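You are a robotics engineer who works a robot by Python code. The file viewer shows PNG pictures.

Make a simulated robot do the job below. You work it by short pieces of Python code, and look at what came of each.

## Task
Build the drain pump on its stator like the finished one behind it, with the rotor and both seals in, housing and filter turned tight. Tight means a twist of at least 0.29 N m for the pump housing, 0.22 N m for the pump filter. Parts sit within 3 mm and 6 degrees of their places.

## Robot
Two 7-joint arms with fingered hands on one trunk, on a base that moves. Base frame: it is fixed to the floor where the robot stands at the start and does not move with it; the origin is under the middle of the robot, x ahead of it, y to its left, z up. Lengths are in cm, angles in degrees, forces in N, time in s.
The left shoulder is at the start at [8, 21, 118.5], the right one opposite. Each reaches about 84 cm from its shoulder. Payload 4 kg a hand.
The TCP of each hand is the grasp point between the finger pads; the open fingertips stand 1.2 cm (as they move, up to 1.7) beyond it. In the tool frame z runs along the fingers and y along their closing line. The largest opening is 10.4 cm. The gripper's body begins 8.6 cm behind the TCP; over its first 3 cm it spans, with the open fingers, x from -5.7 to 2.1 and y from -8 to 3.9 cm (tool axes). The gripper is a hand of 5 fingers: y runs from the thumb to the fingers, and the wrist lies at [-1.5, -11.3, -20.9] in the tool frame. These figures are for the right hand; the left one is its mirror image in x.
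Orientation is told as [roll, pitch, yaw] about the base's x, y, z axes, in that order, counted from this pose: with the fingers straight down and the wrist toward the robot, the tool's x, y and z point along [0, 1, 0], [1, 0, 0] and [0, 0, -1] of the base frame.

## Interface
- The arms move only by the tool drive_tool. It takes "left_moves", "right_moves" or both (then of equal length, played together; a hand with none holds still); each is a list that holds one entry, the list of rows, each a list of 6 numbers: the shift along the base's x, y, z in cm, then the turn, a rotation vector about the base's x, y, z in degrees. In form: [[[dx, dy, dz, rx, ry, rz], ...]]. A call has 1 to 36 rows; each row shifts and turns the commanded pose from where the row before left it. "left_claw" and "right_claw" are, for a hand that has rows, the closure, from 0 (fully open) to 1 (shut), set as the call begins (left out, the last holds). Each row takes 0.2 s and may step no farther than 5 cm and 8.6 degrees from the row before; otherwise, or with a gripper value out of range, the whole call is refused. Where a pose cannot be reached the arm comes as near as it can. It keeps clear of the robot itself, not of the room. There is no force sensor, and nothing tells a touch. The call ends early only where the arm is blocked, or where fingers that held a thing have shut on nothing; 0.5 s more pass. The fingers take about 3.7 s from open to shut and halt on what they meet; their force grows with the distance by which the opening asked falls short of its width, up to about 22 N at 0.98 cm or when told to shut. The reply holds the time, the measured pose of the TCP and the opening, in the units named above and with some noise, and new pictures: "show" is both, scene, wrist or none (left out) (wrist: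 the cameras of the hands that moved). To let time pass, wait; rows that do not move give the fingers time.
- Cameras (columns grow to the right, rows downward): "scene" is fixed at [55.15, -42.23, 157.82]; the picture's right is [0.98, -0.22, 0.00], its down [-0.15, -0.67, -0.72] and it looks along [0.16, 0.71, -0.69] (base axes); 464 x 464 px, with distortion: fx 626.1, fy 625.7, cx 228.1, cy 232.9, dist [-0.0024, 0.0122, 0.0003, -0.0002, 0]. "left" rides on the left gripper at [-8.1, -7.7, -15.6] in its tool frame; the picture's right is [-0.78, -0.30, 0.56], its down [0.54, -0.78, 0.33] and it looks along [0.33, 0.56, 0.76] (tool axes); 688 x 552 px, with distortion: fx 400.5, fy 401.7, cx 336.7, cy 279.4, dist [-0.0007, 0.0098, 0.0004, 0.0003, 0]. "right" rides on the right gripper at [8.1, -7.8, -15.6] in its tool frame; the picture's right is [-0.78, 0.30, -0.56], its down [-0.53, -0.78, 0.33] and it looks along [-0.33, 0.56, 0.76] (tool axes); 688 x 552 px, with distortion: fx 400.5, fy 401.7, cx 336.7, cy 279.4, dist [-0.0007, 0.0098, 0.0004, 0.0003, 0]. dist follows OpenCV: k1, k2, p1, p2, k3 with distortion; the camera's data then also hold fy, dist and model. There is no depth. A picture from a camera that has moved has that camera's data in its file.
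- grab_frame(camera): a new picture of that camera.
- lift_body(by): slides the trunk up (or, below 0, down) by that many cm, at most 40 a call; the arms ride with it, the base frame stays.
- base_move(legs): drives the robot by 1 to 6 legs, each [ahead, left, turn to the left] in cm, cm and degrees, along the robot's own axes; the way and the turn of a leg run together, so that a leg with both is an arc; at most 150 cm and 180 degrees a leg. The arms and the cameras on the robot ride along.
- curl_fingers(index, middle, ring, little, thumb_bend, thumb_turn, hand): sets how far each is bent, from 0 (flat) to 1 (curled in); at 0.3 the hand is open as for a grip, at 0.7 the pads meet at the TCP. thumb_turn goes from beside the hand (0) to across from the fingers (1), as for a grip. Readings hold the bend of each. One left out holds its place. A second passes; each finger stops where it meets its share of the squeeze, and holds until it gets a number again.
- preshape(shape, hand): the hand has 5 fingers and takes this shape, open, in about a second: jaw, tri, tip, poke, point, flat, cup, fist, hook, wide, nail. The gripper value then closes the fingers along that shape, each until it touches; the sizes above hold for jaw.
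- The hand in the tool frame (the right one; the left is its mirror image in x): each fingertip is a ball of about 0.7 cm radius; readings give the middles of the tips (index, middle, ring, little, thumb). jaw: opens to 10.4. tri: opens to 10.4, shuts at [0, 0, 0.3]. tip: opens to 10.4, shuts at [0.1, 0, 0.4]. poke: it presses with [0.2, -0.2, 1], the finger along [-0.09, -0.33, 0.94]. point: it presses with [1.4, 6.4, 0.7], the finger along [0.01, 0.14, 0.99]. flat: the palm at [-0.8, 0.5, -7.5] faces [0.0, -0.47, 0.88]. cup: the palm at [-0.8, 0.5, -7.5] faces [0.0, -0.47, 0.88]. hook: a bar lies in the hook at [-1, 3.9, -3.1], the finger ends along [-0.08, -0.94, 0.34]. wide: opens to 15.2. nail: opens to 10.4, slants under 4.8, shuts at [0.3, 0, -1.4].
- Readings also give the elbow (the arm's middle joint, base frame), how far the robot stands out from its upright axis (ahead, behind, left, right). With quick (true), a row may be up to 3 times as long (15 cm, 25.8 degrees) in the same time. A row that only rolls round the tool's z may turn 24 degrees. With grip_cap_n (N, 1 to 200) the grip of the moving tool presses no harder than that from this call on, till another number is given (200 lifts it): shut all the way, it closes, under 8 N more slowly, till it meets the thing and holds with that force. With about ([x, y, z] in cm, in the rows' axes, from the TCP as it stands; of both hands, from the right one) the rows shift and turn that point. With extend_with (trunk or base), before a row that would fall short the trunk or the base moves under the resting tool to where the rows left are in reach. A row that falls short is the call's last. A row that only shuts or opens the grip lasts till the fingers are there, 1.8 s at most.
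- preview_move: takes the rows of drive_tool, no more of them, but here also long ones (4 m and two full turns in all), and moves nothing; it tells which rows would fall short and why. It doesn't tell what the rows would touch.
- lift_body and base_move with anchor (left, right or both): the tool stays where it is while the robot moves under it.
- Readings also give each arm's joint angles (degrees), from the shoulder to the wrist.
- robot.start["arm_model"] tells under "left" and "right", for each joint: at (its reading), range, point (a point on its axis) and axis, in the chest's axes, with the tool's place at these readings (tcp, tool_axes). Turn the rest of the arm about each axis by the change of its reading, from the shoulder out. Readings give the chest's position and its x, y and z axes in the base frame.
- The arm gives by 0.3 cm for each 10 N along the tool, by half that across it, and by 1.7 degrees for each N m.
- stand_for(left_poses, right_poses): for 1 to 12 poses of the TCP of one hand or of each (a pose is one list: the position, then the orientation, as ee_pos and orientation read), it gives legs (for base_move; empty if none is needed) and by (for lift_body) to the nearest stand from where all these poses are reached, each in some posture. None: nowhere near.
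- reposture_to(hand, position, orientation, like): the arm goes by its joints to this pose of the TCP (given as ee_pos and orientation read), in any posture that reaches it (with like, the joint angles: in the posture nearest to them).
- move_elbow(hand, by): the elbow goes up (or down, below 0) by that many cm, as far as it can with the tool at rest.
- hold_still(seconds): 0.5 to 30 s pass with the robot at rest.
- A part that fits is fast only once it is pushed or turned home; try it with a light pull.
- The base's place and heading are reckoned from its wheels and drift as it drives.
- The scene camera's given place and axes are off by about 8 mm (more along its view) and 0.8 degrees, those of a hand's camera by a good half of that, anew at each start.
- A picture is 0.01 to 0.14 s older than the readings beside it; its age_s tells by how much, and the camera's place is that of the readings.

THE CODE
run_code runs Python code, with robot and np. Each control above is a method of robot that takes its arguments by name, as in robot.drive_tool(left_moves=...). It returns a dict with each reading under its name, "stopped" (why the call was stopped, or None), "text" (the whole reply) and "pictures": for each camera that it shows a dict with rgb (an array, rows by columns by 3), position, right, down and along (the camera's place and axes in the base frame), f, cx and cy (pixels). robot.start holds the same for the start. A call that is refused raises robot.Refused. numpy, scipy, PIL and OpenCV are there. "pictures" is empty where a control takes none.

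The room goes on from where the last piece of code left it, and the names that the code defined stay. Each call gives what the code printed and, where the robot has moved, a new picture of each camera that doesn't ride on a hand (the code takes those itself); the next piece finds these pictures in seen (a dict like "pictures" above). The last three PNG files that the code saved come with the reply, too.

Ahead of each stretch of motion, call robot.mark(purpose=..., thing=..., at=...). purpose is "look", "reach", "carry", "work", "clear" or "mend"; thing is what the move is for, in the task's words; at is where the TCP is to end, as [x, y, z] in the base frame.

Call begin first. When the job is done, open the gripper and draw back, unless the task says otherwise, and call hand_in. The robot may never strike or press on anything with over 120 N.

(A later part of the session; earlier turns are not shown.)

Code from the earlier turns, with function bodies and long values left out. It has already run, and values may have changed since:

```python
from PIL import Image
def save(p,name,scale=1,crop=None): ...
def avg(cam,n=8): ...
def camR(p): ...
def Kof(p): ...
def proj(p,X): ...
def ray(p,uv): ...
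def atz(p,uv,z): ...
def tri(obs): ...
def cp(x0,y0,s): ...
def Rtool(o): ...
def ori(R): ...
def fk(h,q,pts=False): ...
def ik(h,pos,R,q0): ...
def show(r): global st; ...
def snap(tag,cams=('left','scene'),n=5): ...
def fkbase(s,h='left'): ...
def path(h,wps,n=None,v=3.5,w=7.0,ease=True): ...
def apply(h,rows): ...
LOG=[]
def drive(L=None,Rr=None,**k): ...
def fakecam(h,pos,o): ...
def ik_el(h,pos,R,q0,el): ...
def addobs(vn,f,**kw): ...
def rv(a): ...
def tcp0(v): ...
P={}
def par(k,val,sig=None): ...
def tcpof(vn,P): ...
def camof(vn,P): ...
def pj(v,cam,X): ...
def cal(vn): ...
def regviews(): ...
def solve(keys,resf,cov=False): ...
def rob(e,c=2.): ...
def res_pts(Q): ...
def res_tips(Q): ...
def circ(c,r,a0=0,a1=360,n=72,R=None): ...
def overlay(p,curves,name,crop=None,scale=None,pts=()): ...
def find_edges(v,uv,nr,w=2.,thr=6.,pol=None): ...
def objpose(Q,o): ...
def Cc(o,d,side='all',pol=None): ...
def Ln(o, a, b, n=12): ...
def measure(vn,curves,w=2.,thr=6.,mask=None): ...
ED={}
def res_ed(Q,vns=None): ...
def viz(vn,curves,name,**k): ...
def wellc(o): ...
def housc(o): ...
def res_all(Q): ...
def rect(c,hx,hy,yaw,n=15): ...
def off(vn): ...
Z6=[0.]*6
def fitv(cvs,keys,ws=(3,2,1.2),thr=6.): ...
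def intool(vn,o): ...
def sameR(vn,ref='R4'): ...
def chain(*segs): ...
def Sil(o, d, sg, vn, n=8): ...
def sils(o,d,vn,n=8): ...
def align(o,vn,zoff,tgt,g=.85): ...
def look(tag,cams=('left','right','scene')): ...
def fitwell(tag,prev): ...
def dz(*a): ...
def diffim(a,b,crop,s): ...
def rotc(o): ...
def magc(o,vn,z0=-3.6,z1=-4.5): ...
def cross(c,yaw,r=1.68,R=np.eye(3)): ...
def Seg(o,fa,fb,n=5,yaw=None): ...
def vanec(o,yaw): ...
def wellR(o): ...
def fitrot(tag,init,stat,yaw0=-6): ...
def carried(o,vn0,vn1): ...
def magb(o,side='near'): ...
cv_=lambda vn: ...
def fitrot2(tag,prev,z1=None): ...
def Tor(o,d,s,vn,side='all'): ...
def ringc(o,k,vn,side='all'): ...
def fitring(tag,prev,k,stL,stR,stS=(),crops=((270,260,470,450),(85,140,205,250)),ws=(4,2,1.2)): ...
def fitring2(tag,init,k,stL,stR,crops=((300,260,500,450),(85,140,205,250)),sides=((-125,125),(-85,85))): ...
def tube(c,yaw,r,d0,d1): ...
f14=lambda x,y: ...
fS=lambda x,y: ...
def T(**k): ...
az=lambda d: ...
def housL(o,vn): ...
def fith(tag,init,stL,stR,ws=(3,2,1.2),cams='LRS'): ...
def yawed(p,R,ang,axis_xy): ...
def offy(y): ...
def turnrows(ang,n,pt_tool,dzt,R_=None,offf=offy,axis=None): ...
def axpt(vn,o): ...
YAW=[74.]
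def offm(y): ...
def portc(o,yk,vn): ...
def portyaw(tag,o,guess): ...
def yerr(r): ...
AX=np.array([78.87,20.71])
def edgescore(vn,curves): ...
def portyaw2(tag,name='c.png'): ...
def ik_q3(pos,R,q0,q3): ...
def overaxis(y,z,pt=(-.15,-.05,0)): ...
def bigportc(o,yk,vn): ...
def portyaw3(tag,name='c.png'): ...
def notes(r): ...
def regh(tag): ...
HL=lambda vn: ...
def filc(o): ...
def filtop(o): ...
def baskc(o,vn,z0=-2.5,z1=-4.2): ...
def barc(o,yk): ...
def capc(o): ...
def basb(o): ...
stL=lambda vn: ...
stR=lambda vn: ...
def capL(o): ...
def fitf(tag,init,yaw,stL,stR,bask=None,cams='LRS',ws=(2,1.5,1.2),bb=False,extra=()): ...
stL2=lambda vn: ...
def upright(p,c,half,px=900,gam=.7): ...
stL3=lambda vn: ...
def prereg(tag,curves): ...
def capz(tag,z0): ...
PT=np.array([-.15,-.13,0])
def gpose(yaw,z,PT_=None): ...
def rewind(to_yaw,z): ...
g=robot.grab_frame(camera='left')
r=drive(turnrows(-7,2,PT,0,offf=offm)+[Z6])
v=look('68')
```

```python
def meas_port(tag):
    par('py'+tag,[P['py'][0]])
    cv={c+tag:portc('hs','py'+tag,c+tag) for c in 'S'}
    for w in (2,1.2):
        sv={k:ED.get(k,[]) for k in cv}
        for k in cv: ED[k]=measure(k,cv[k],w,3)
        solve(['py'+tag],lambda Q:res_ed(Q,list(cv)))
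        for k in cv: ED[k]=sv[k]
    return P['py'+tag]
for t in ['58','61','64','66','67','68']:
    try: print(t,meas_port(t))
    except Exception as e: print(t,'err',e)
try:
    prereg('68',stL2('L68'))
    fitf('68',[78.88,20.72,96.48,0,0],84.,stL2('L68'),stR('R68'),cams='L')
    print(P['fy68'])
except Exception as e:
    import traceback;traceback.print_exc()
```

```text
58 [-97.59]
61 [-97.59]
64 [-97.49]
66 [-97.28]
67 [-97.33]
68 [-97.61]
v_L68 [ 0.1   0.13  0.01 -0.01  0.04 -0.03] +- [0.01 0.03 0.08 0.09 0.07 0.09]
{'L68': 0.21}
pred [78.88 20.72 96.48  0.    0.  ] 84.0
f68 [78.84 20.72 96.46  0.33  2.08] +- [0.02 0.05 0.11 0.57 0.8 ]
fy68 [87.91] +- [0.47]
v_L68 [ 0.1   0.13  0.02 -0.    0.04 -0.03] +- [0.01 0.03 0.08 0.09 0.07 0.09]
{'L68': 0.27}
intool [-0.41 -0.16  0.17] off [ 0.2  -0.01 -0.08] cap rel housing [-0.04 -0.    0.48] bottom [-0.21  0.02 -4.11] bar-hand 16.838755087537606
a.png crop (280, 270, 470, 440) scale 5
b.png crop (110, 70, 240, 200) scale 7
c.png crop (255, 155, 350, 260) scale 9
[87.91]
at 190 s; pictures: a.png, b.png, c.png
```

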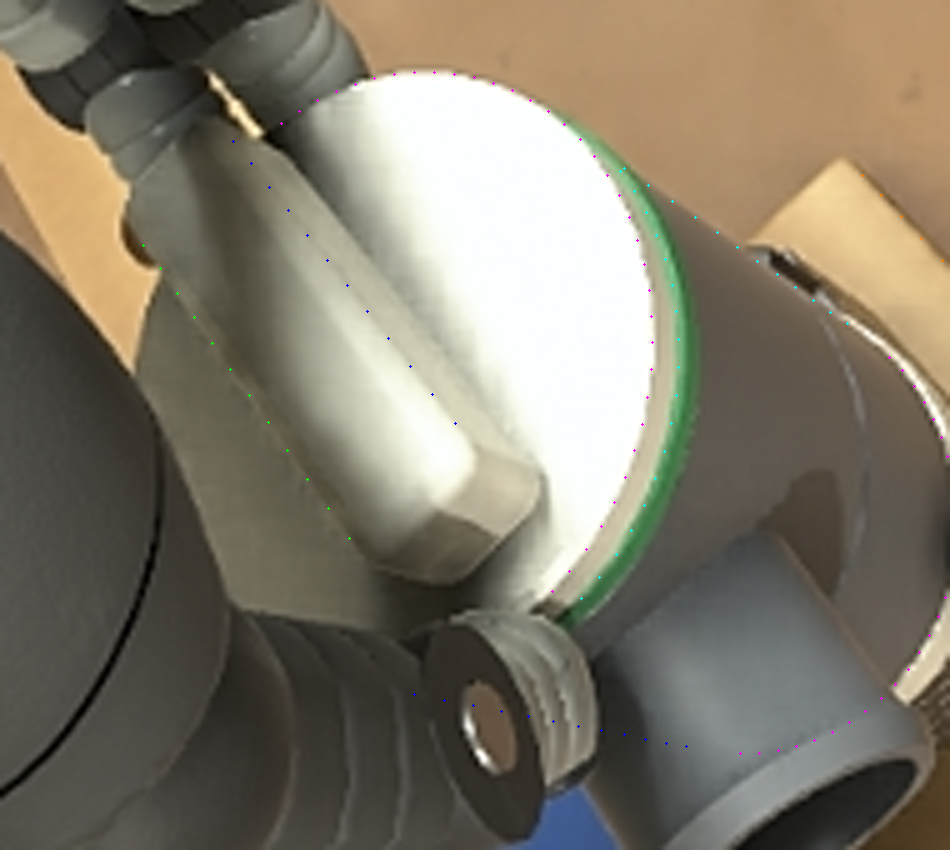

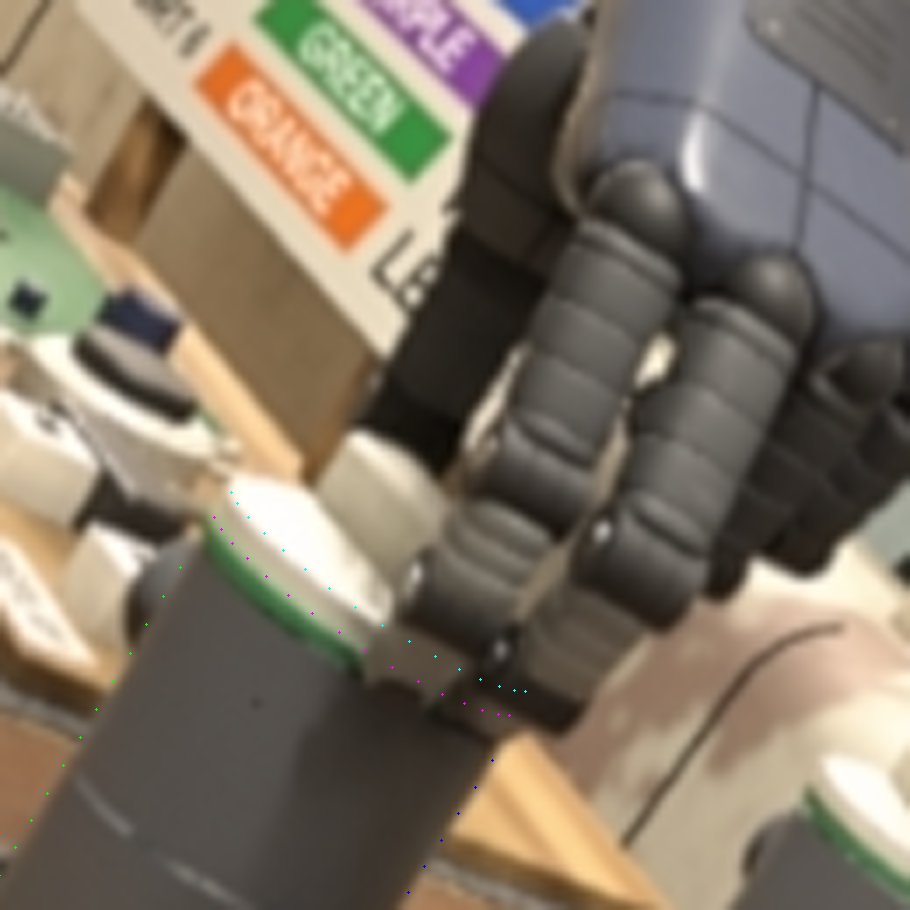

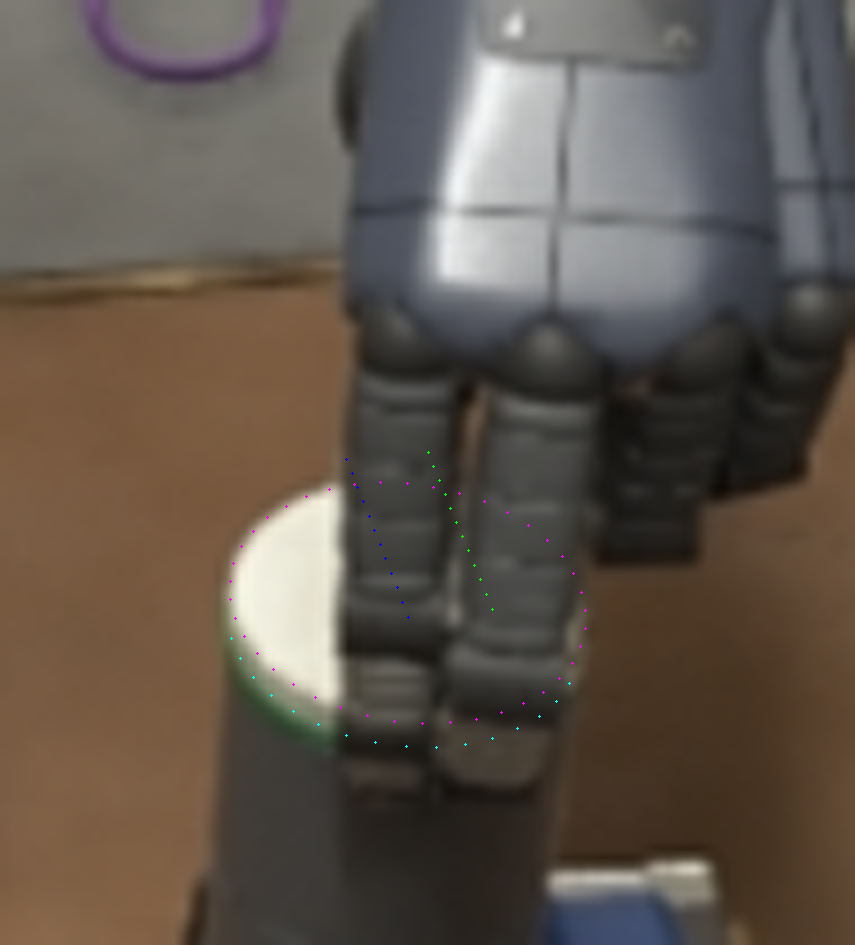

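```python
sv=YAW[0]
for t,y,b,z,stl in (('66',-46,139.,96.55,stL2),('67',-103,88.,96.48,stL2)):
    YAW[0]=y
    prereg(t,stl('L'+t))
    fitf(t,[78.88,20.72,z,0,0],b,stl('L'+t),stR('R'+t),cams='L')
    print(t,P['fy'+t])
YAW[0]=sv
```

```text
v_L66 [ 0.09  0.1  -0.09 -0.03  0.01 -0.03] +- [0.03 0.01 0.08 0.08 0.08 0.09]
{'L66': 0.22}
pred [78.88 20.72 96.55  0.    0.  ] 139.0
f66 [78.82 20.71 96.64  0.23  0.38] +- [0.04 0.02 0.09 0.61 0.62]
fy66 [141.15] +- [0.41]
v_L66 [ 0.1   0.1  -0.1  -0.03  0.02 -0.03] +- [0.03 0.01 0.07 0.08 0.08 0.09]
{'L66': 0.23}
intool [-0.29 -0.28 -0.  ] off [ 0.02  0.   -0.15] cap rel housing [-0.06 -0.01  0.66] bottom [-0.09  0.01 -3.94] bar-hand 7.040673597391844
a.png crop (280, 270, 470, 440) scale 5
b.png crop (110, 70, 240, 200) scale 7
c.png crop (255, 155, 350, 260) scale 9
66 [141.15]
v_L67 [ 0.11  0.06 -0.09 -0.01 -0.01 -0.04] +- [0.02 0.03 0.08 0.09 0.07 0.09]
{'L67': 0.22}
pred [78.88 20.72 96.48  0.    0.  ] 88.0
f67 [78.84 20.77 96.59  0.29  0.67] +- [0.02 0.04 0.11 0.56 0.74]
fy67 [90.08] +- [0.4]
v_L67 [ 0.11  0.06 -0.1  -0.   -0.   -0.04] +- [0.02 0.03 0.08 0.09 0.07 0.09]
{'L67': 0.26}
intool [-0.39 -0.23  0.02] off [ 0.14  0.01 -0.1 ] cap rel housing [-0.04  0.05  0.61] bottom [-0.1   0.07 -3.99] bar-hand 12.540089825935866
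a.png crop (280, 270, 470, 440) scale 5
b.png crop (110, 70, 240, 200) scale 7
c.png crop (255, 155, 350, 260) scale 9
67 [90.08]
at 190 s; pictures: a.png, b.png, c.png
```

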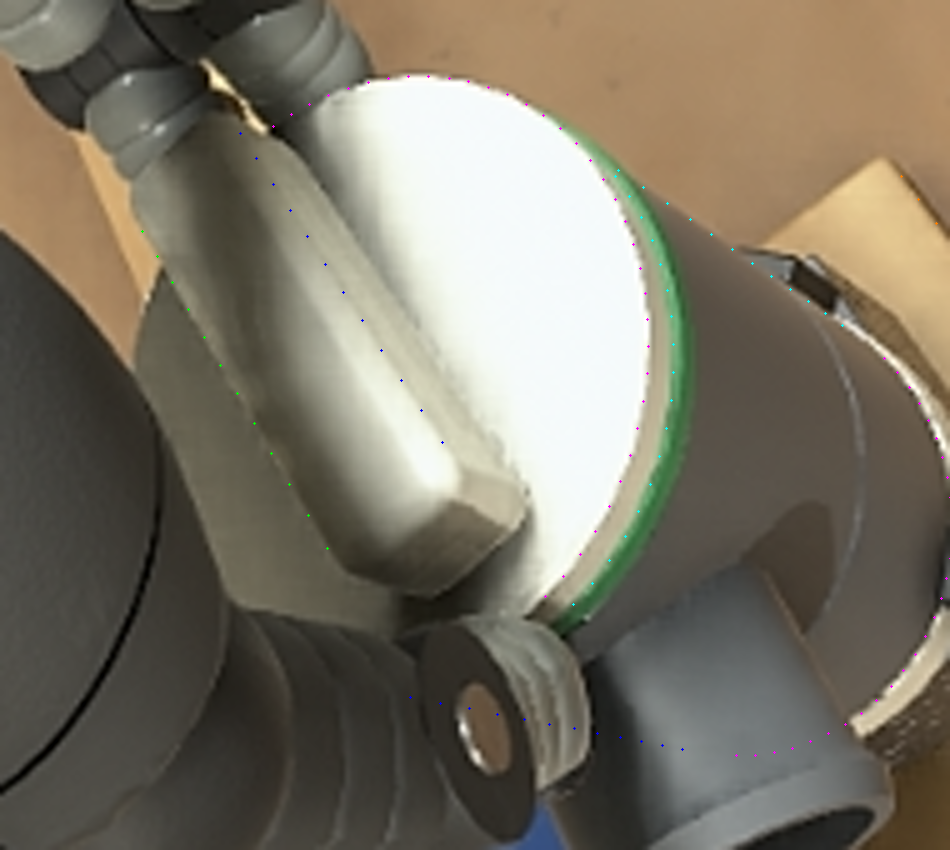

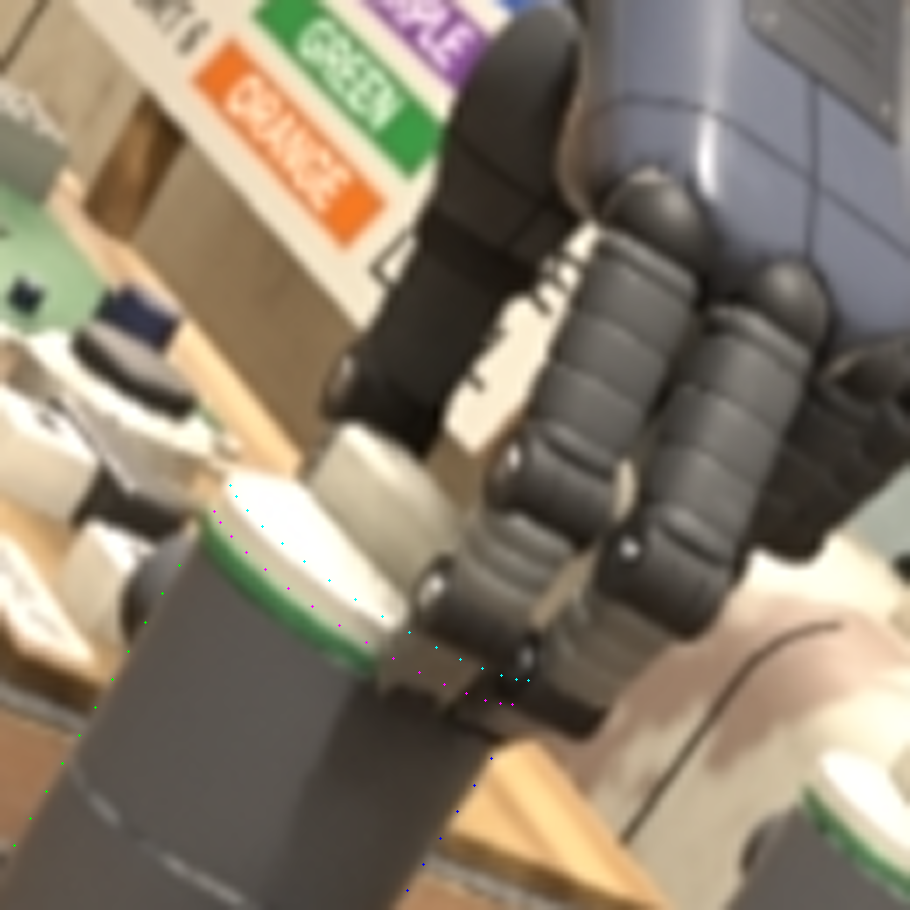

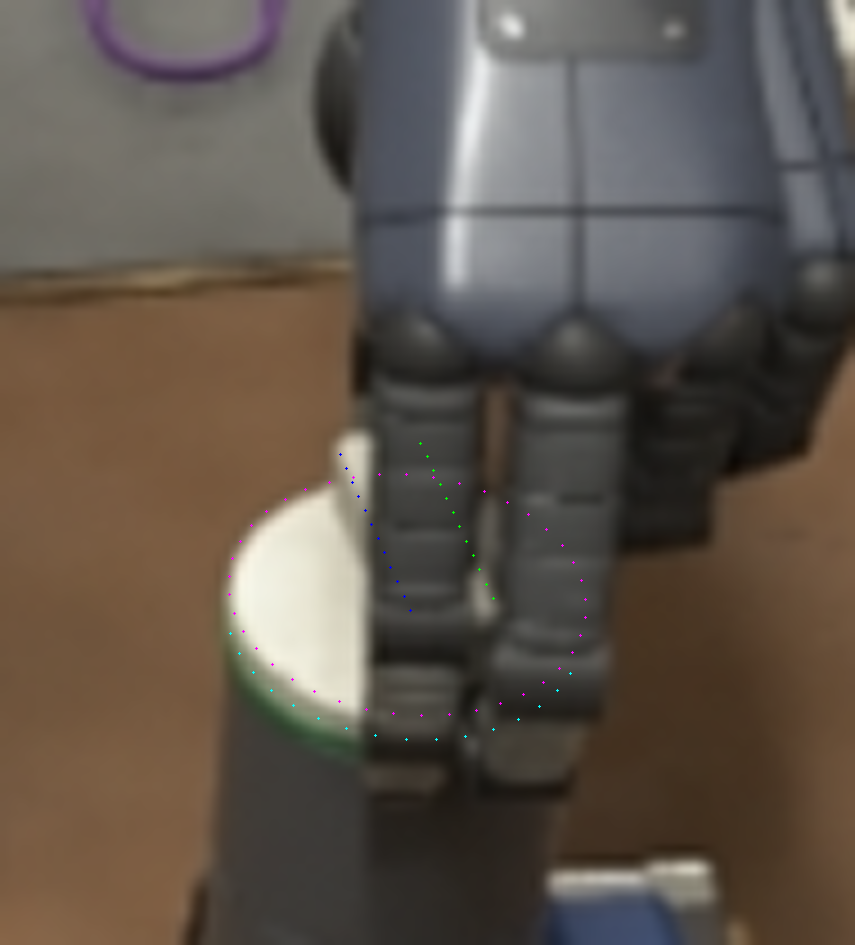

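```python
robot.mark(purpose='clear',thing='pump filter',at=[68.,27.,108.])
rows=[Z6]+chain(([(np.r_[AX+[.03,-.1],96.9],[0,0,-106])],dict(n=2,ease=False)))+[Z6]
r=drive(rows,left_claw=.22);notes(r);YAW[0]=-106.
v=look('69')
prereg('69',stL2('L69'))
fitf('69',[78.88,20.72,96.5,0,0],88.,stL2('L69'),stR('R69'),cams='L')
print(P['fy69'],meas_port('69'))
```

```text
t 191.5 stopped None | L [78.88, 20.4, 96.88] [-0.5, 0.1, -105.9] w 8.28 q [40.4, 80.1, -96.5, 56.8, 122.6, -80.7, -95.1]
   cmd [78.9  20.61 96.9 ] [   0.    0. -106.] meas-cmd [-0.02 -0.21 -0.02] fk-cmd [-0.21 -0.12  0.08] 
   tips [[-0.93, 4.79, 0.41], [0.9, 4.73, 0.35], [2.52, -0.66, -5.44], [3.67, -0.75, -6.16], [-0.08, -4.97, 0.28]] [0.39, 0.39, 0.95, 0.96, 0.38, 0.98]
["left joints allow a turn about the tool's z of: [90.0, -60.0]"]
v_L69 [ 0.12  0.18 -0.14 -0.    0.03 -0.04] +- [0.02 0.03 0.09 0.09 0.07 0.09]
{'L69': 0.21}
pred [78.88 20.72 96.5   0.    0.  ] 88.0
f69 [78.83 20.73 96.52  0.44  0.5 ] +- [0.02 0.05 0.11 0.55 0.83]
fy69 [88.4] +- [0.48]
v_L69 [ 0.12  0.18 -0.15  0.    0.03 -0.04] +- [0.02 0.03 0.08 0.09 0.07 0.09]
{'L69': 0.27}
intool [-0.16 -0.12  0.2 ] off [ 0.06 -0.05 -0.18] cap rel housing [-0.05  0.01  0.54] bottom [-0.09  0.04 -4.06] bar-hand 14.31809176555629
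a.png crop (280, 270, 470, 440) scale 5
b.png crop (110, 70, 240, 200) scale 7
c.png crop (255, 155, 350, 260) scale 9
[88.4] [-97.17]
at 192 s; pictures: scene, a.png, b.png, c.png
```

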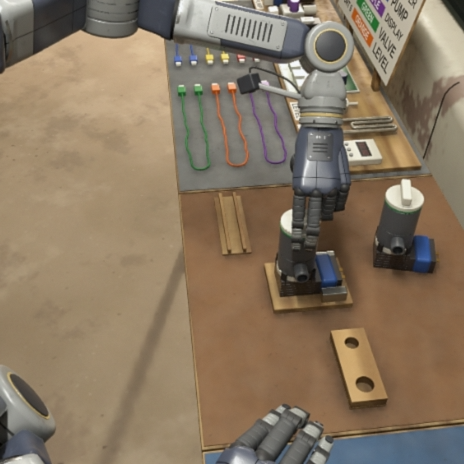

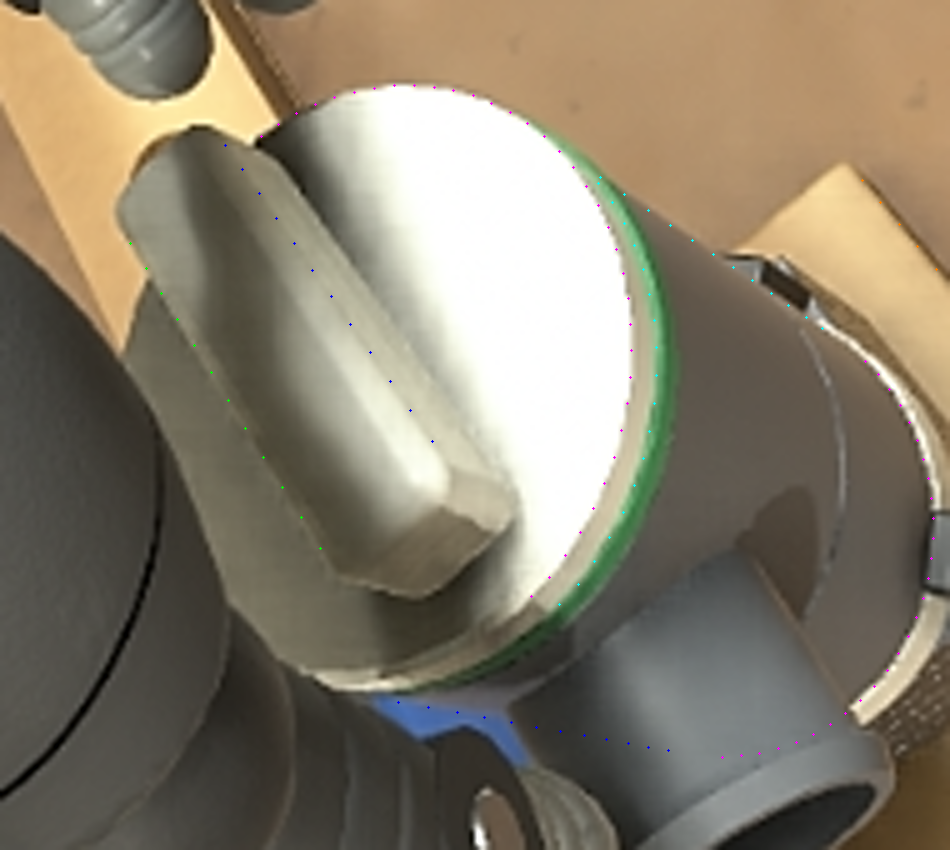

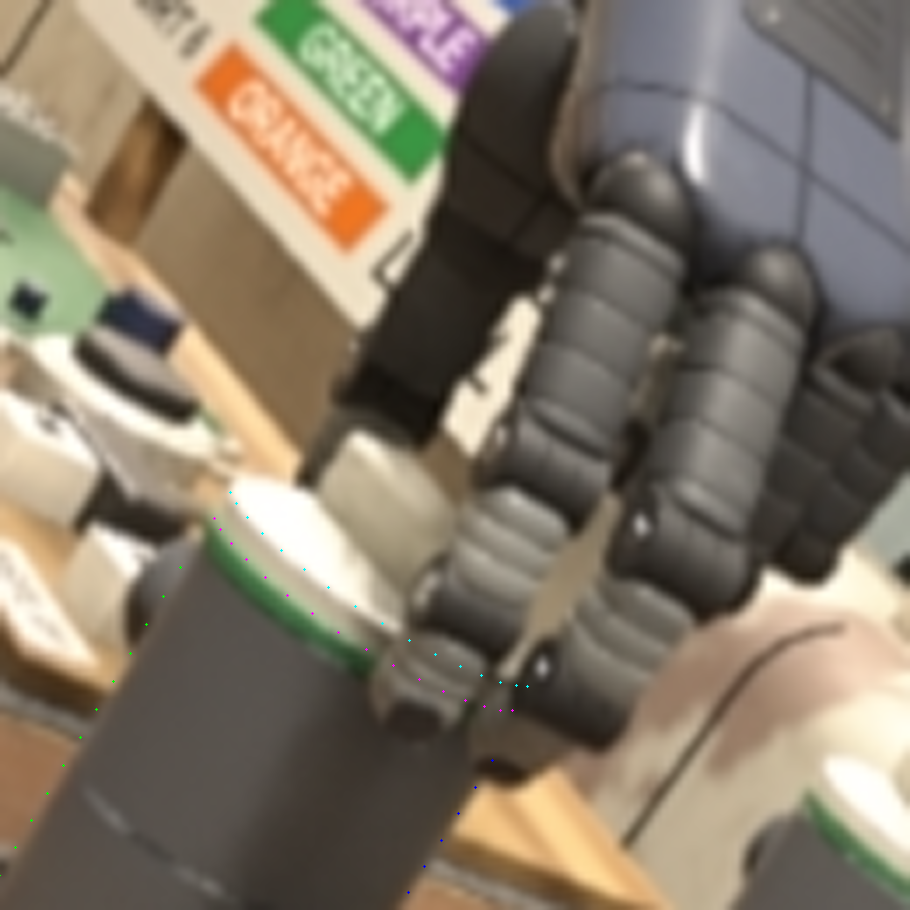

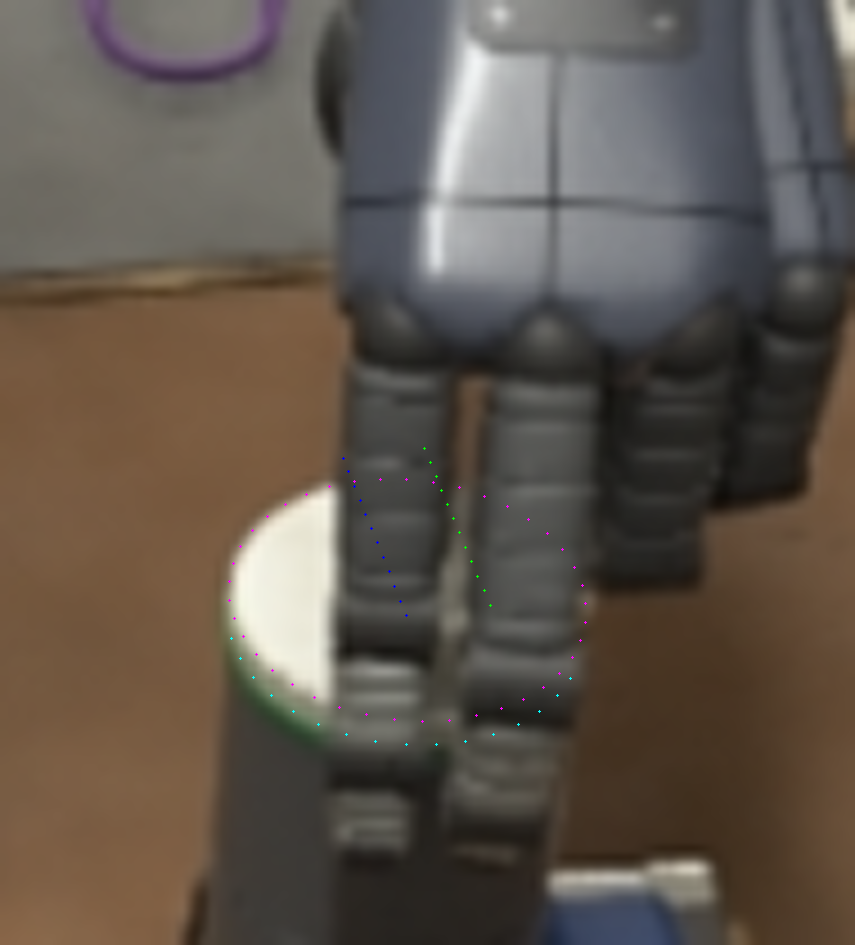

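```python
rows=path('left',[([78.9,20.7,102.5],[0,0,-102]),([76,22.5,106],[0,0,-94]),([68,27,108],[0,0,-75])],v=3.0)
pv=robot.preview_move(left_moves=[rows]);print(pv['text'][:400])
if 'short' not in pv['text'] or 'no row' in pv['text'].lower() or 'none' in pv['text'].lower():
    r=drive(rows,left_claw=0);notes(r);YAW[0]=-75.
    v=look('70');save(v['left'],'a.png',1.6);save(v['scene'],'b.png',4,(200,140,464,330));save(v['right'],'c.png',4,(40,90,300,300))
```

```text
every row is in reach
left fingertips at the last pose, as now bent (base frame): [[68.4, 22.0, 107.6], [70.1, 22.6, 107.6], [70.3, 28.2, 113.5], [71.4, 28.6, 114.2], [66.6, 31.6, 107.7]]
t 193.7 stopped None | L [67.94, 26.93, 107.94] [-0.1, 0.1, -74.6] w 9.61 q [77.7, 94.6, -92.4, 98.7, 125.9, -66.8, -61.3]
   cmd [ 68.  27. 108.] [  0.   0. -75.] meas-cmd [-0.06 -0.07 -0.06] fk-cmd [-0.44 -0.26  0.01] 
   tips [[-0.85, 5.97, 0.29], [0.91, 5.96, 0.36], [2.52, -0.66, -5.44], [3.67, -0.75, -6.16], [-0.02, -5.99, 0.11]] [0.3, 0.3, 0.95, 0.96, 0.35, 0.97]
["left joints allow a turn about the tool's z of: [140.0, -20.0]"]
at 195 s; pictures: scene, a.png, b.png, c.png
```

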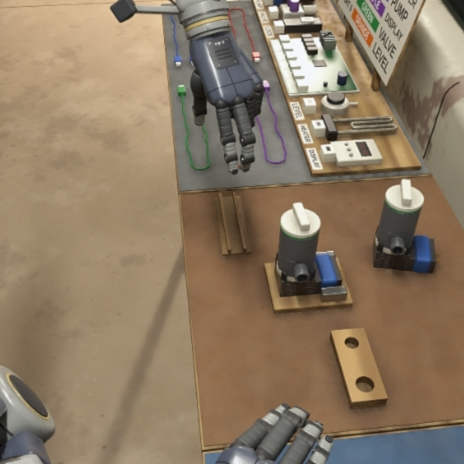

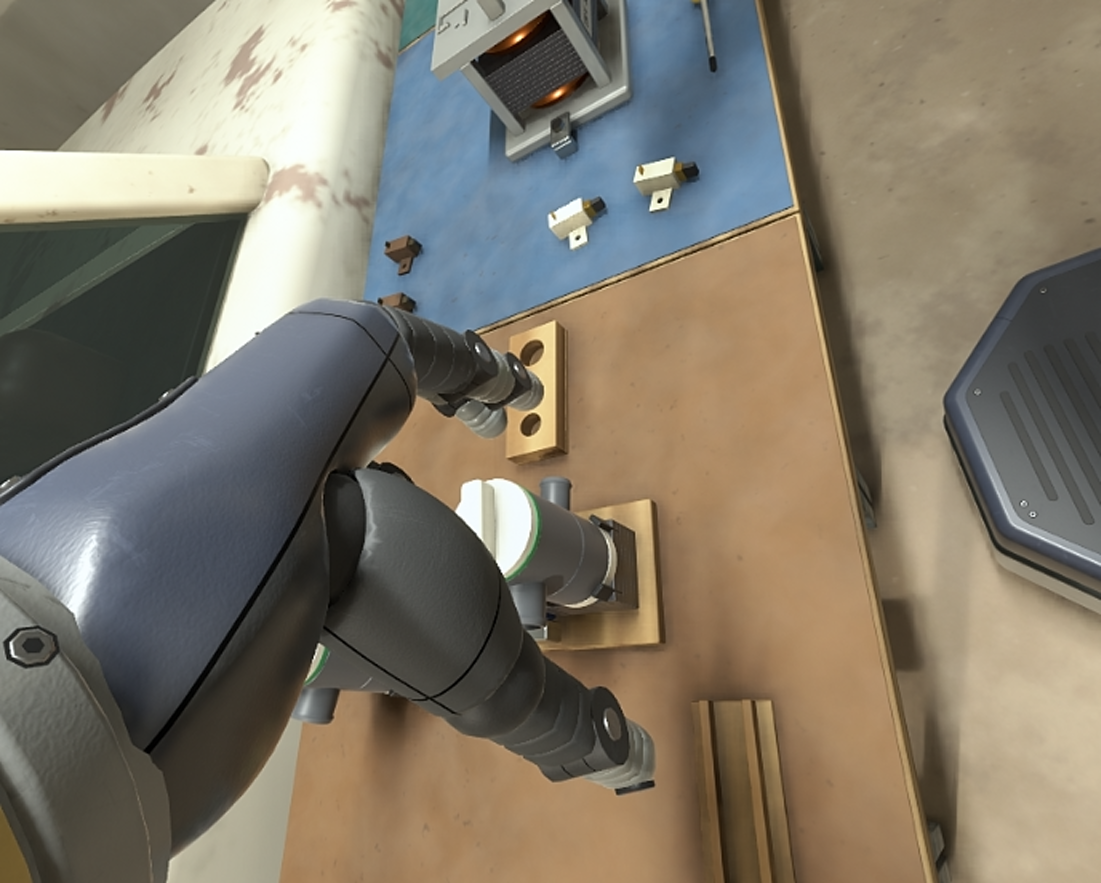

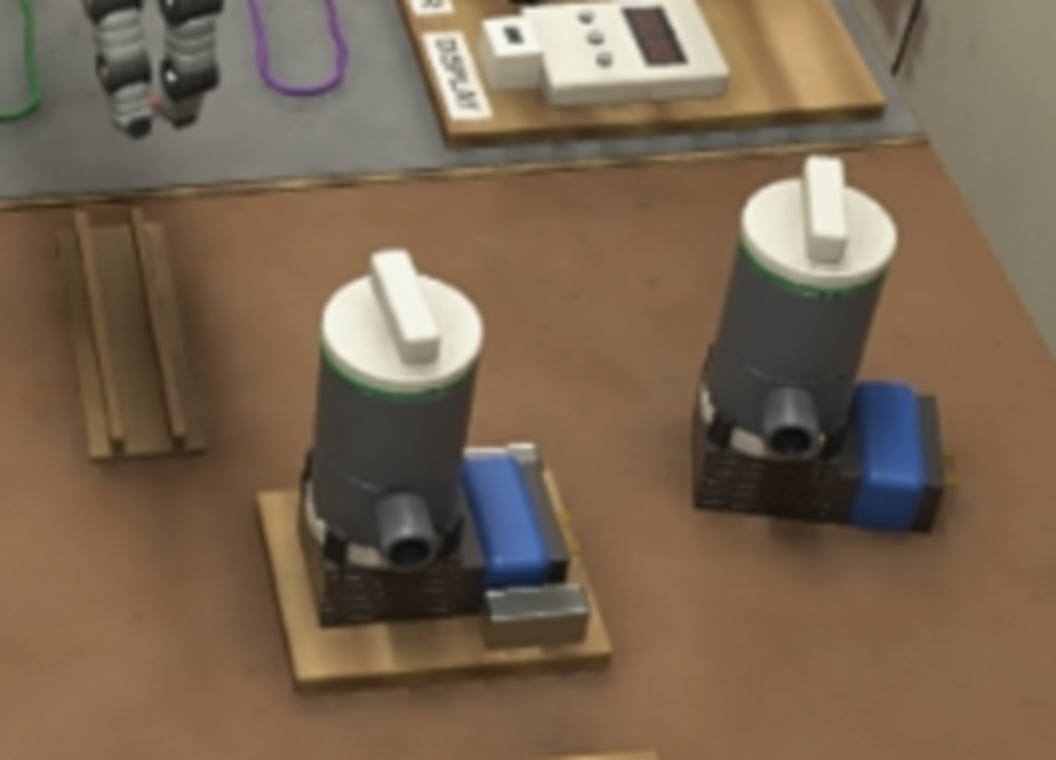

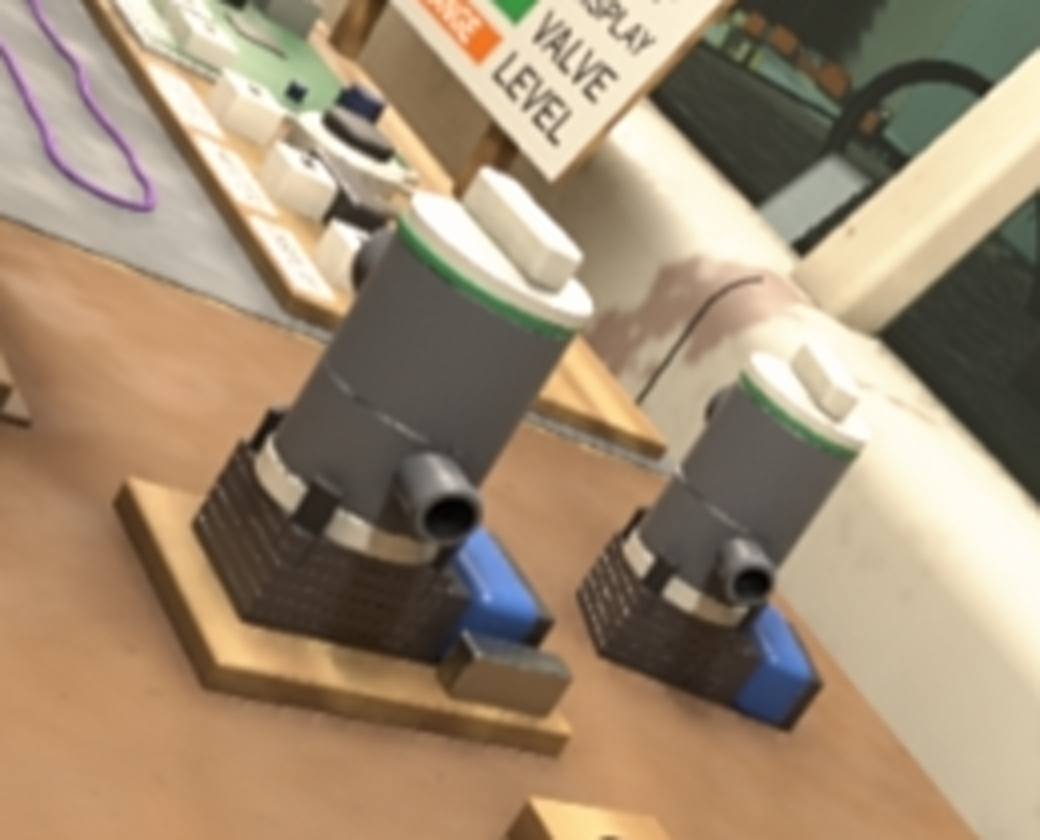

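```python
cR,cS=cal('R70'),cal('S70')
def ray(p,u,v_):
    d=np.array(p['right'])*(u-p['cx'])/p['f']+np.array(p['down'])*(v_-p['cy'])/p['f']+np.array(p['along']);return np.array(p['position']),d/np.linalg.norm(d)
def tri2(rs):
    A=sum(np.eye(3)-np.outer(d,d) for o,d in rs);b=sum((np.eye(3)-np.outer(d,d))@o for o,d in rs);return np.linalg.solve(A,b)
mine=tri2([ray(cS,200+403/4-.5,140+328/4-.5),ray(cR,40+503/4-.5,90+252/4-.5)])
ref=tri2([ray(cS,200+819/4-.5,140+229/4-.5),ray(cR,40+809/4-.5,90+395/4-.5)])
print(mine,ref,mine-ref)
a=upright(cR,mine-[0,0,5.5],8,640);b=upright(cR,ref-[0,0,5.5],8,640)
Image.fromarray(np.hstack([a,b])).save('a.png')
s0=robot.start['pictures']['scene']['rgb']
save(np.hstack([s0,v['scene']['rgb']]),'b.png',1.5)
print(meas_port('70'))
```

```text
[78.79 20.58 96.6 ] [96.61 23.72 95.44] [-17.82  -3.14   1.16]
[-97.21]
at 195 s; pictures: a.png, b.png
```

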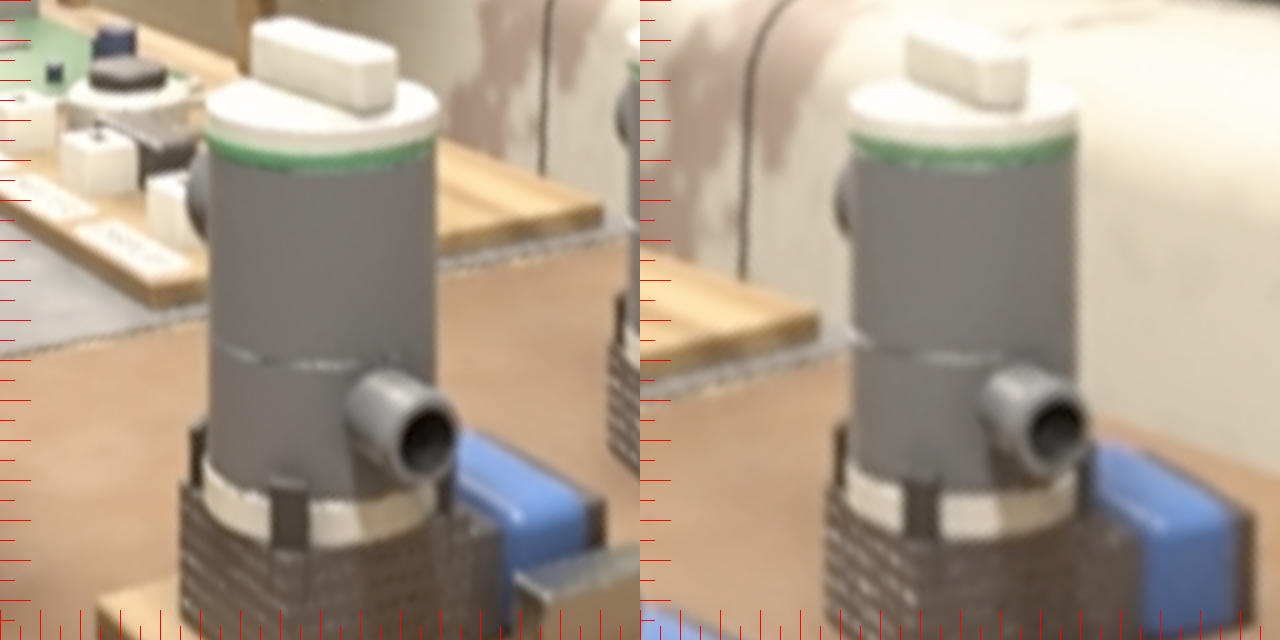

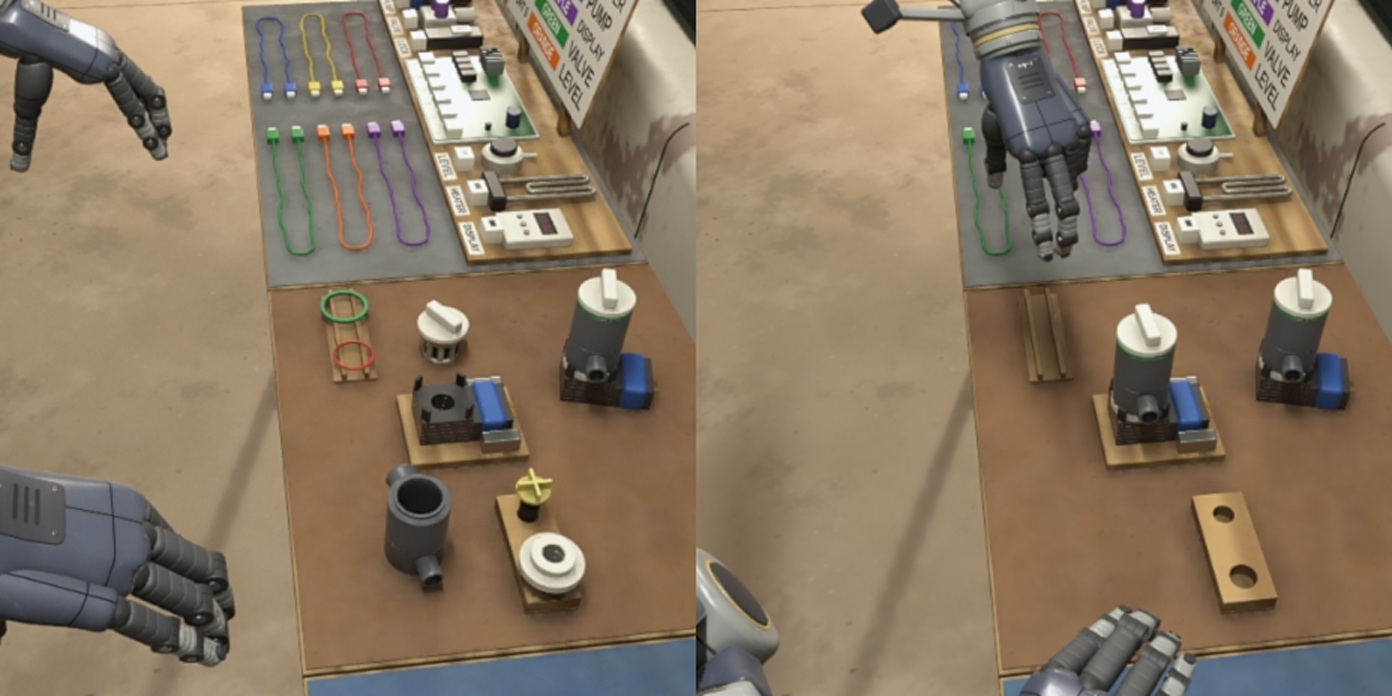

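Request:
hand_in()

```text
Handed in.
```

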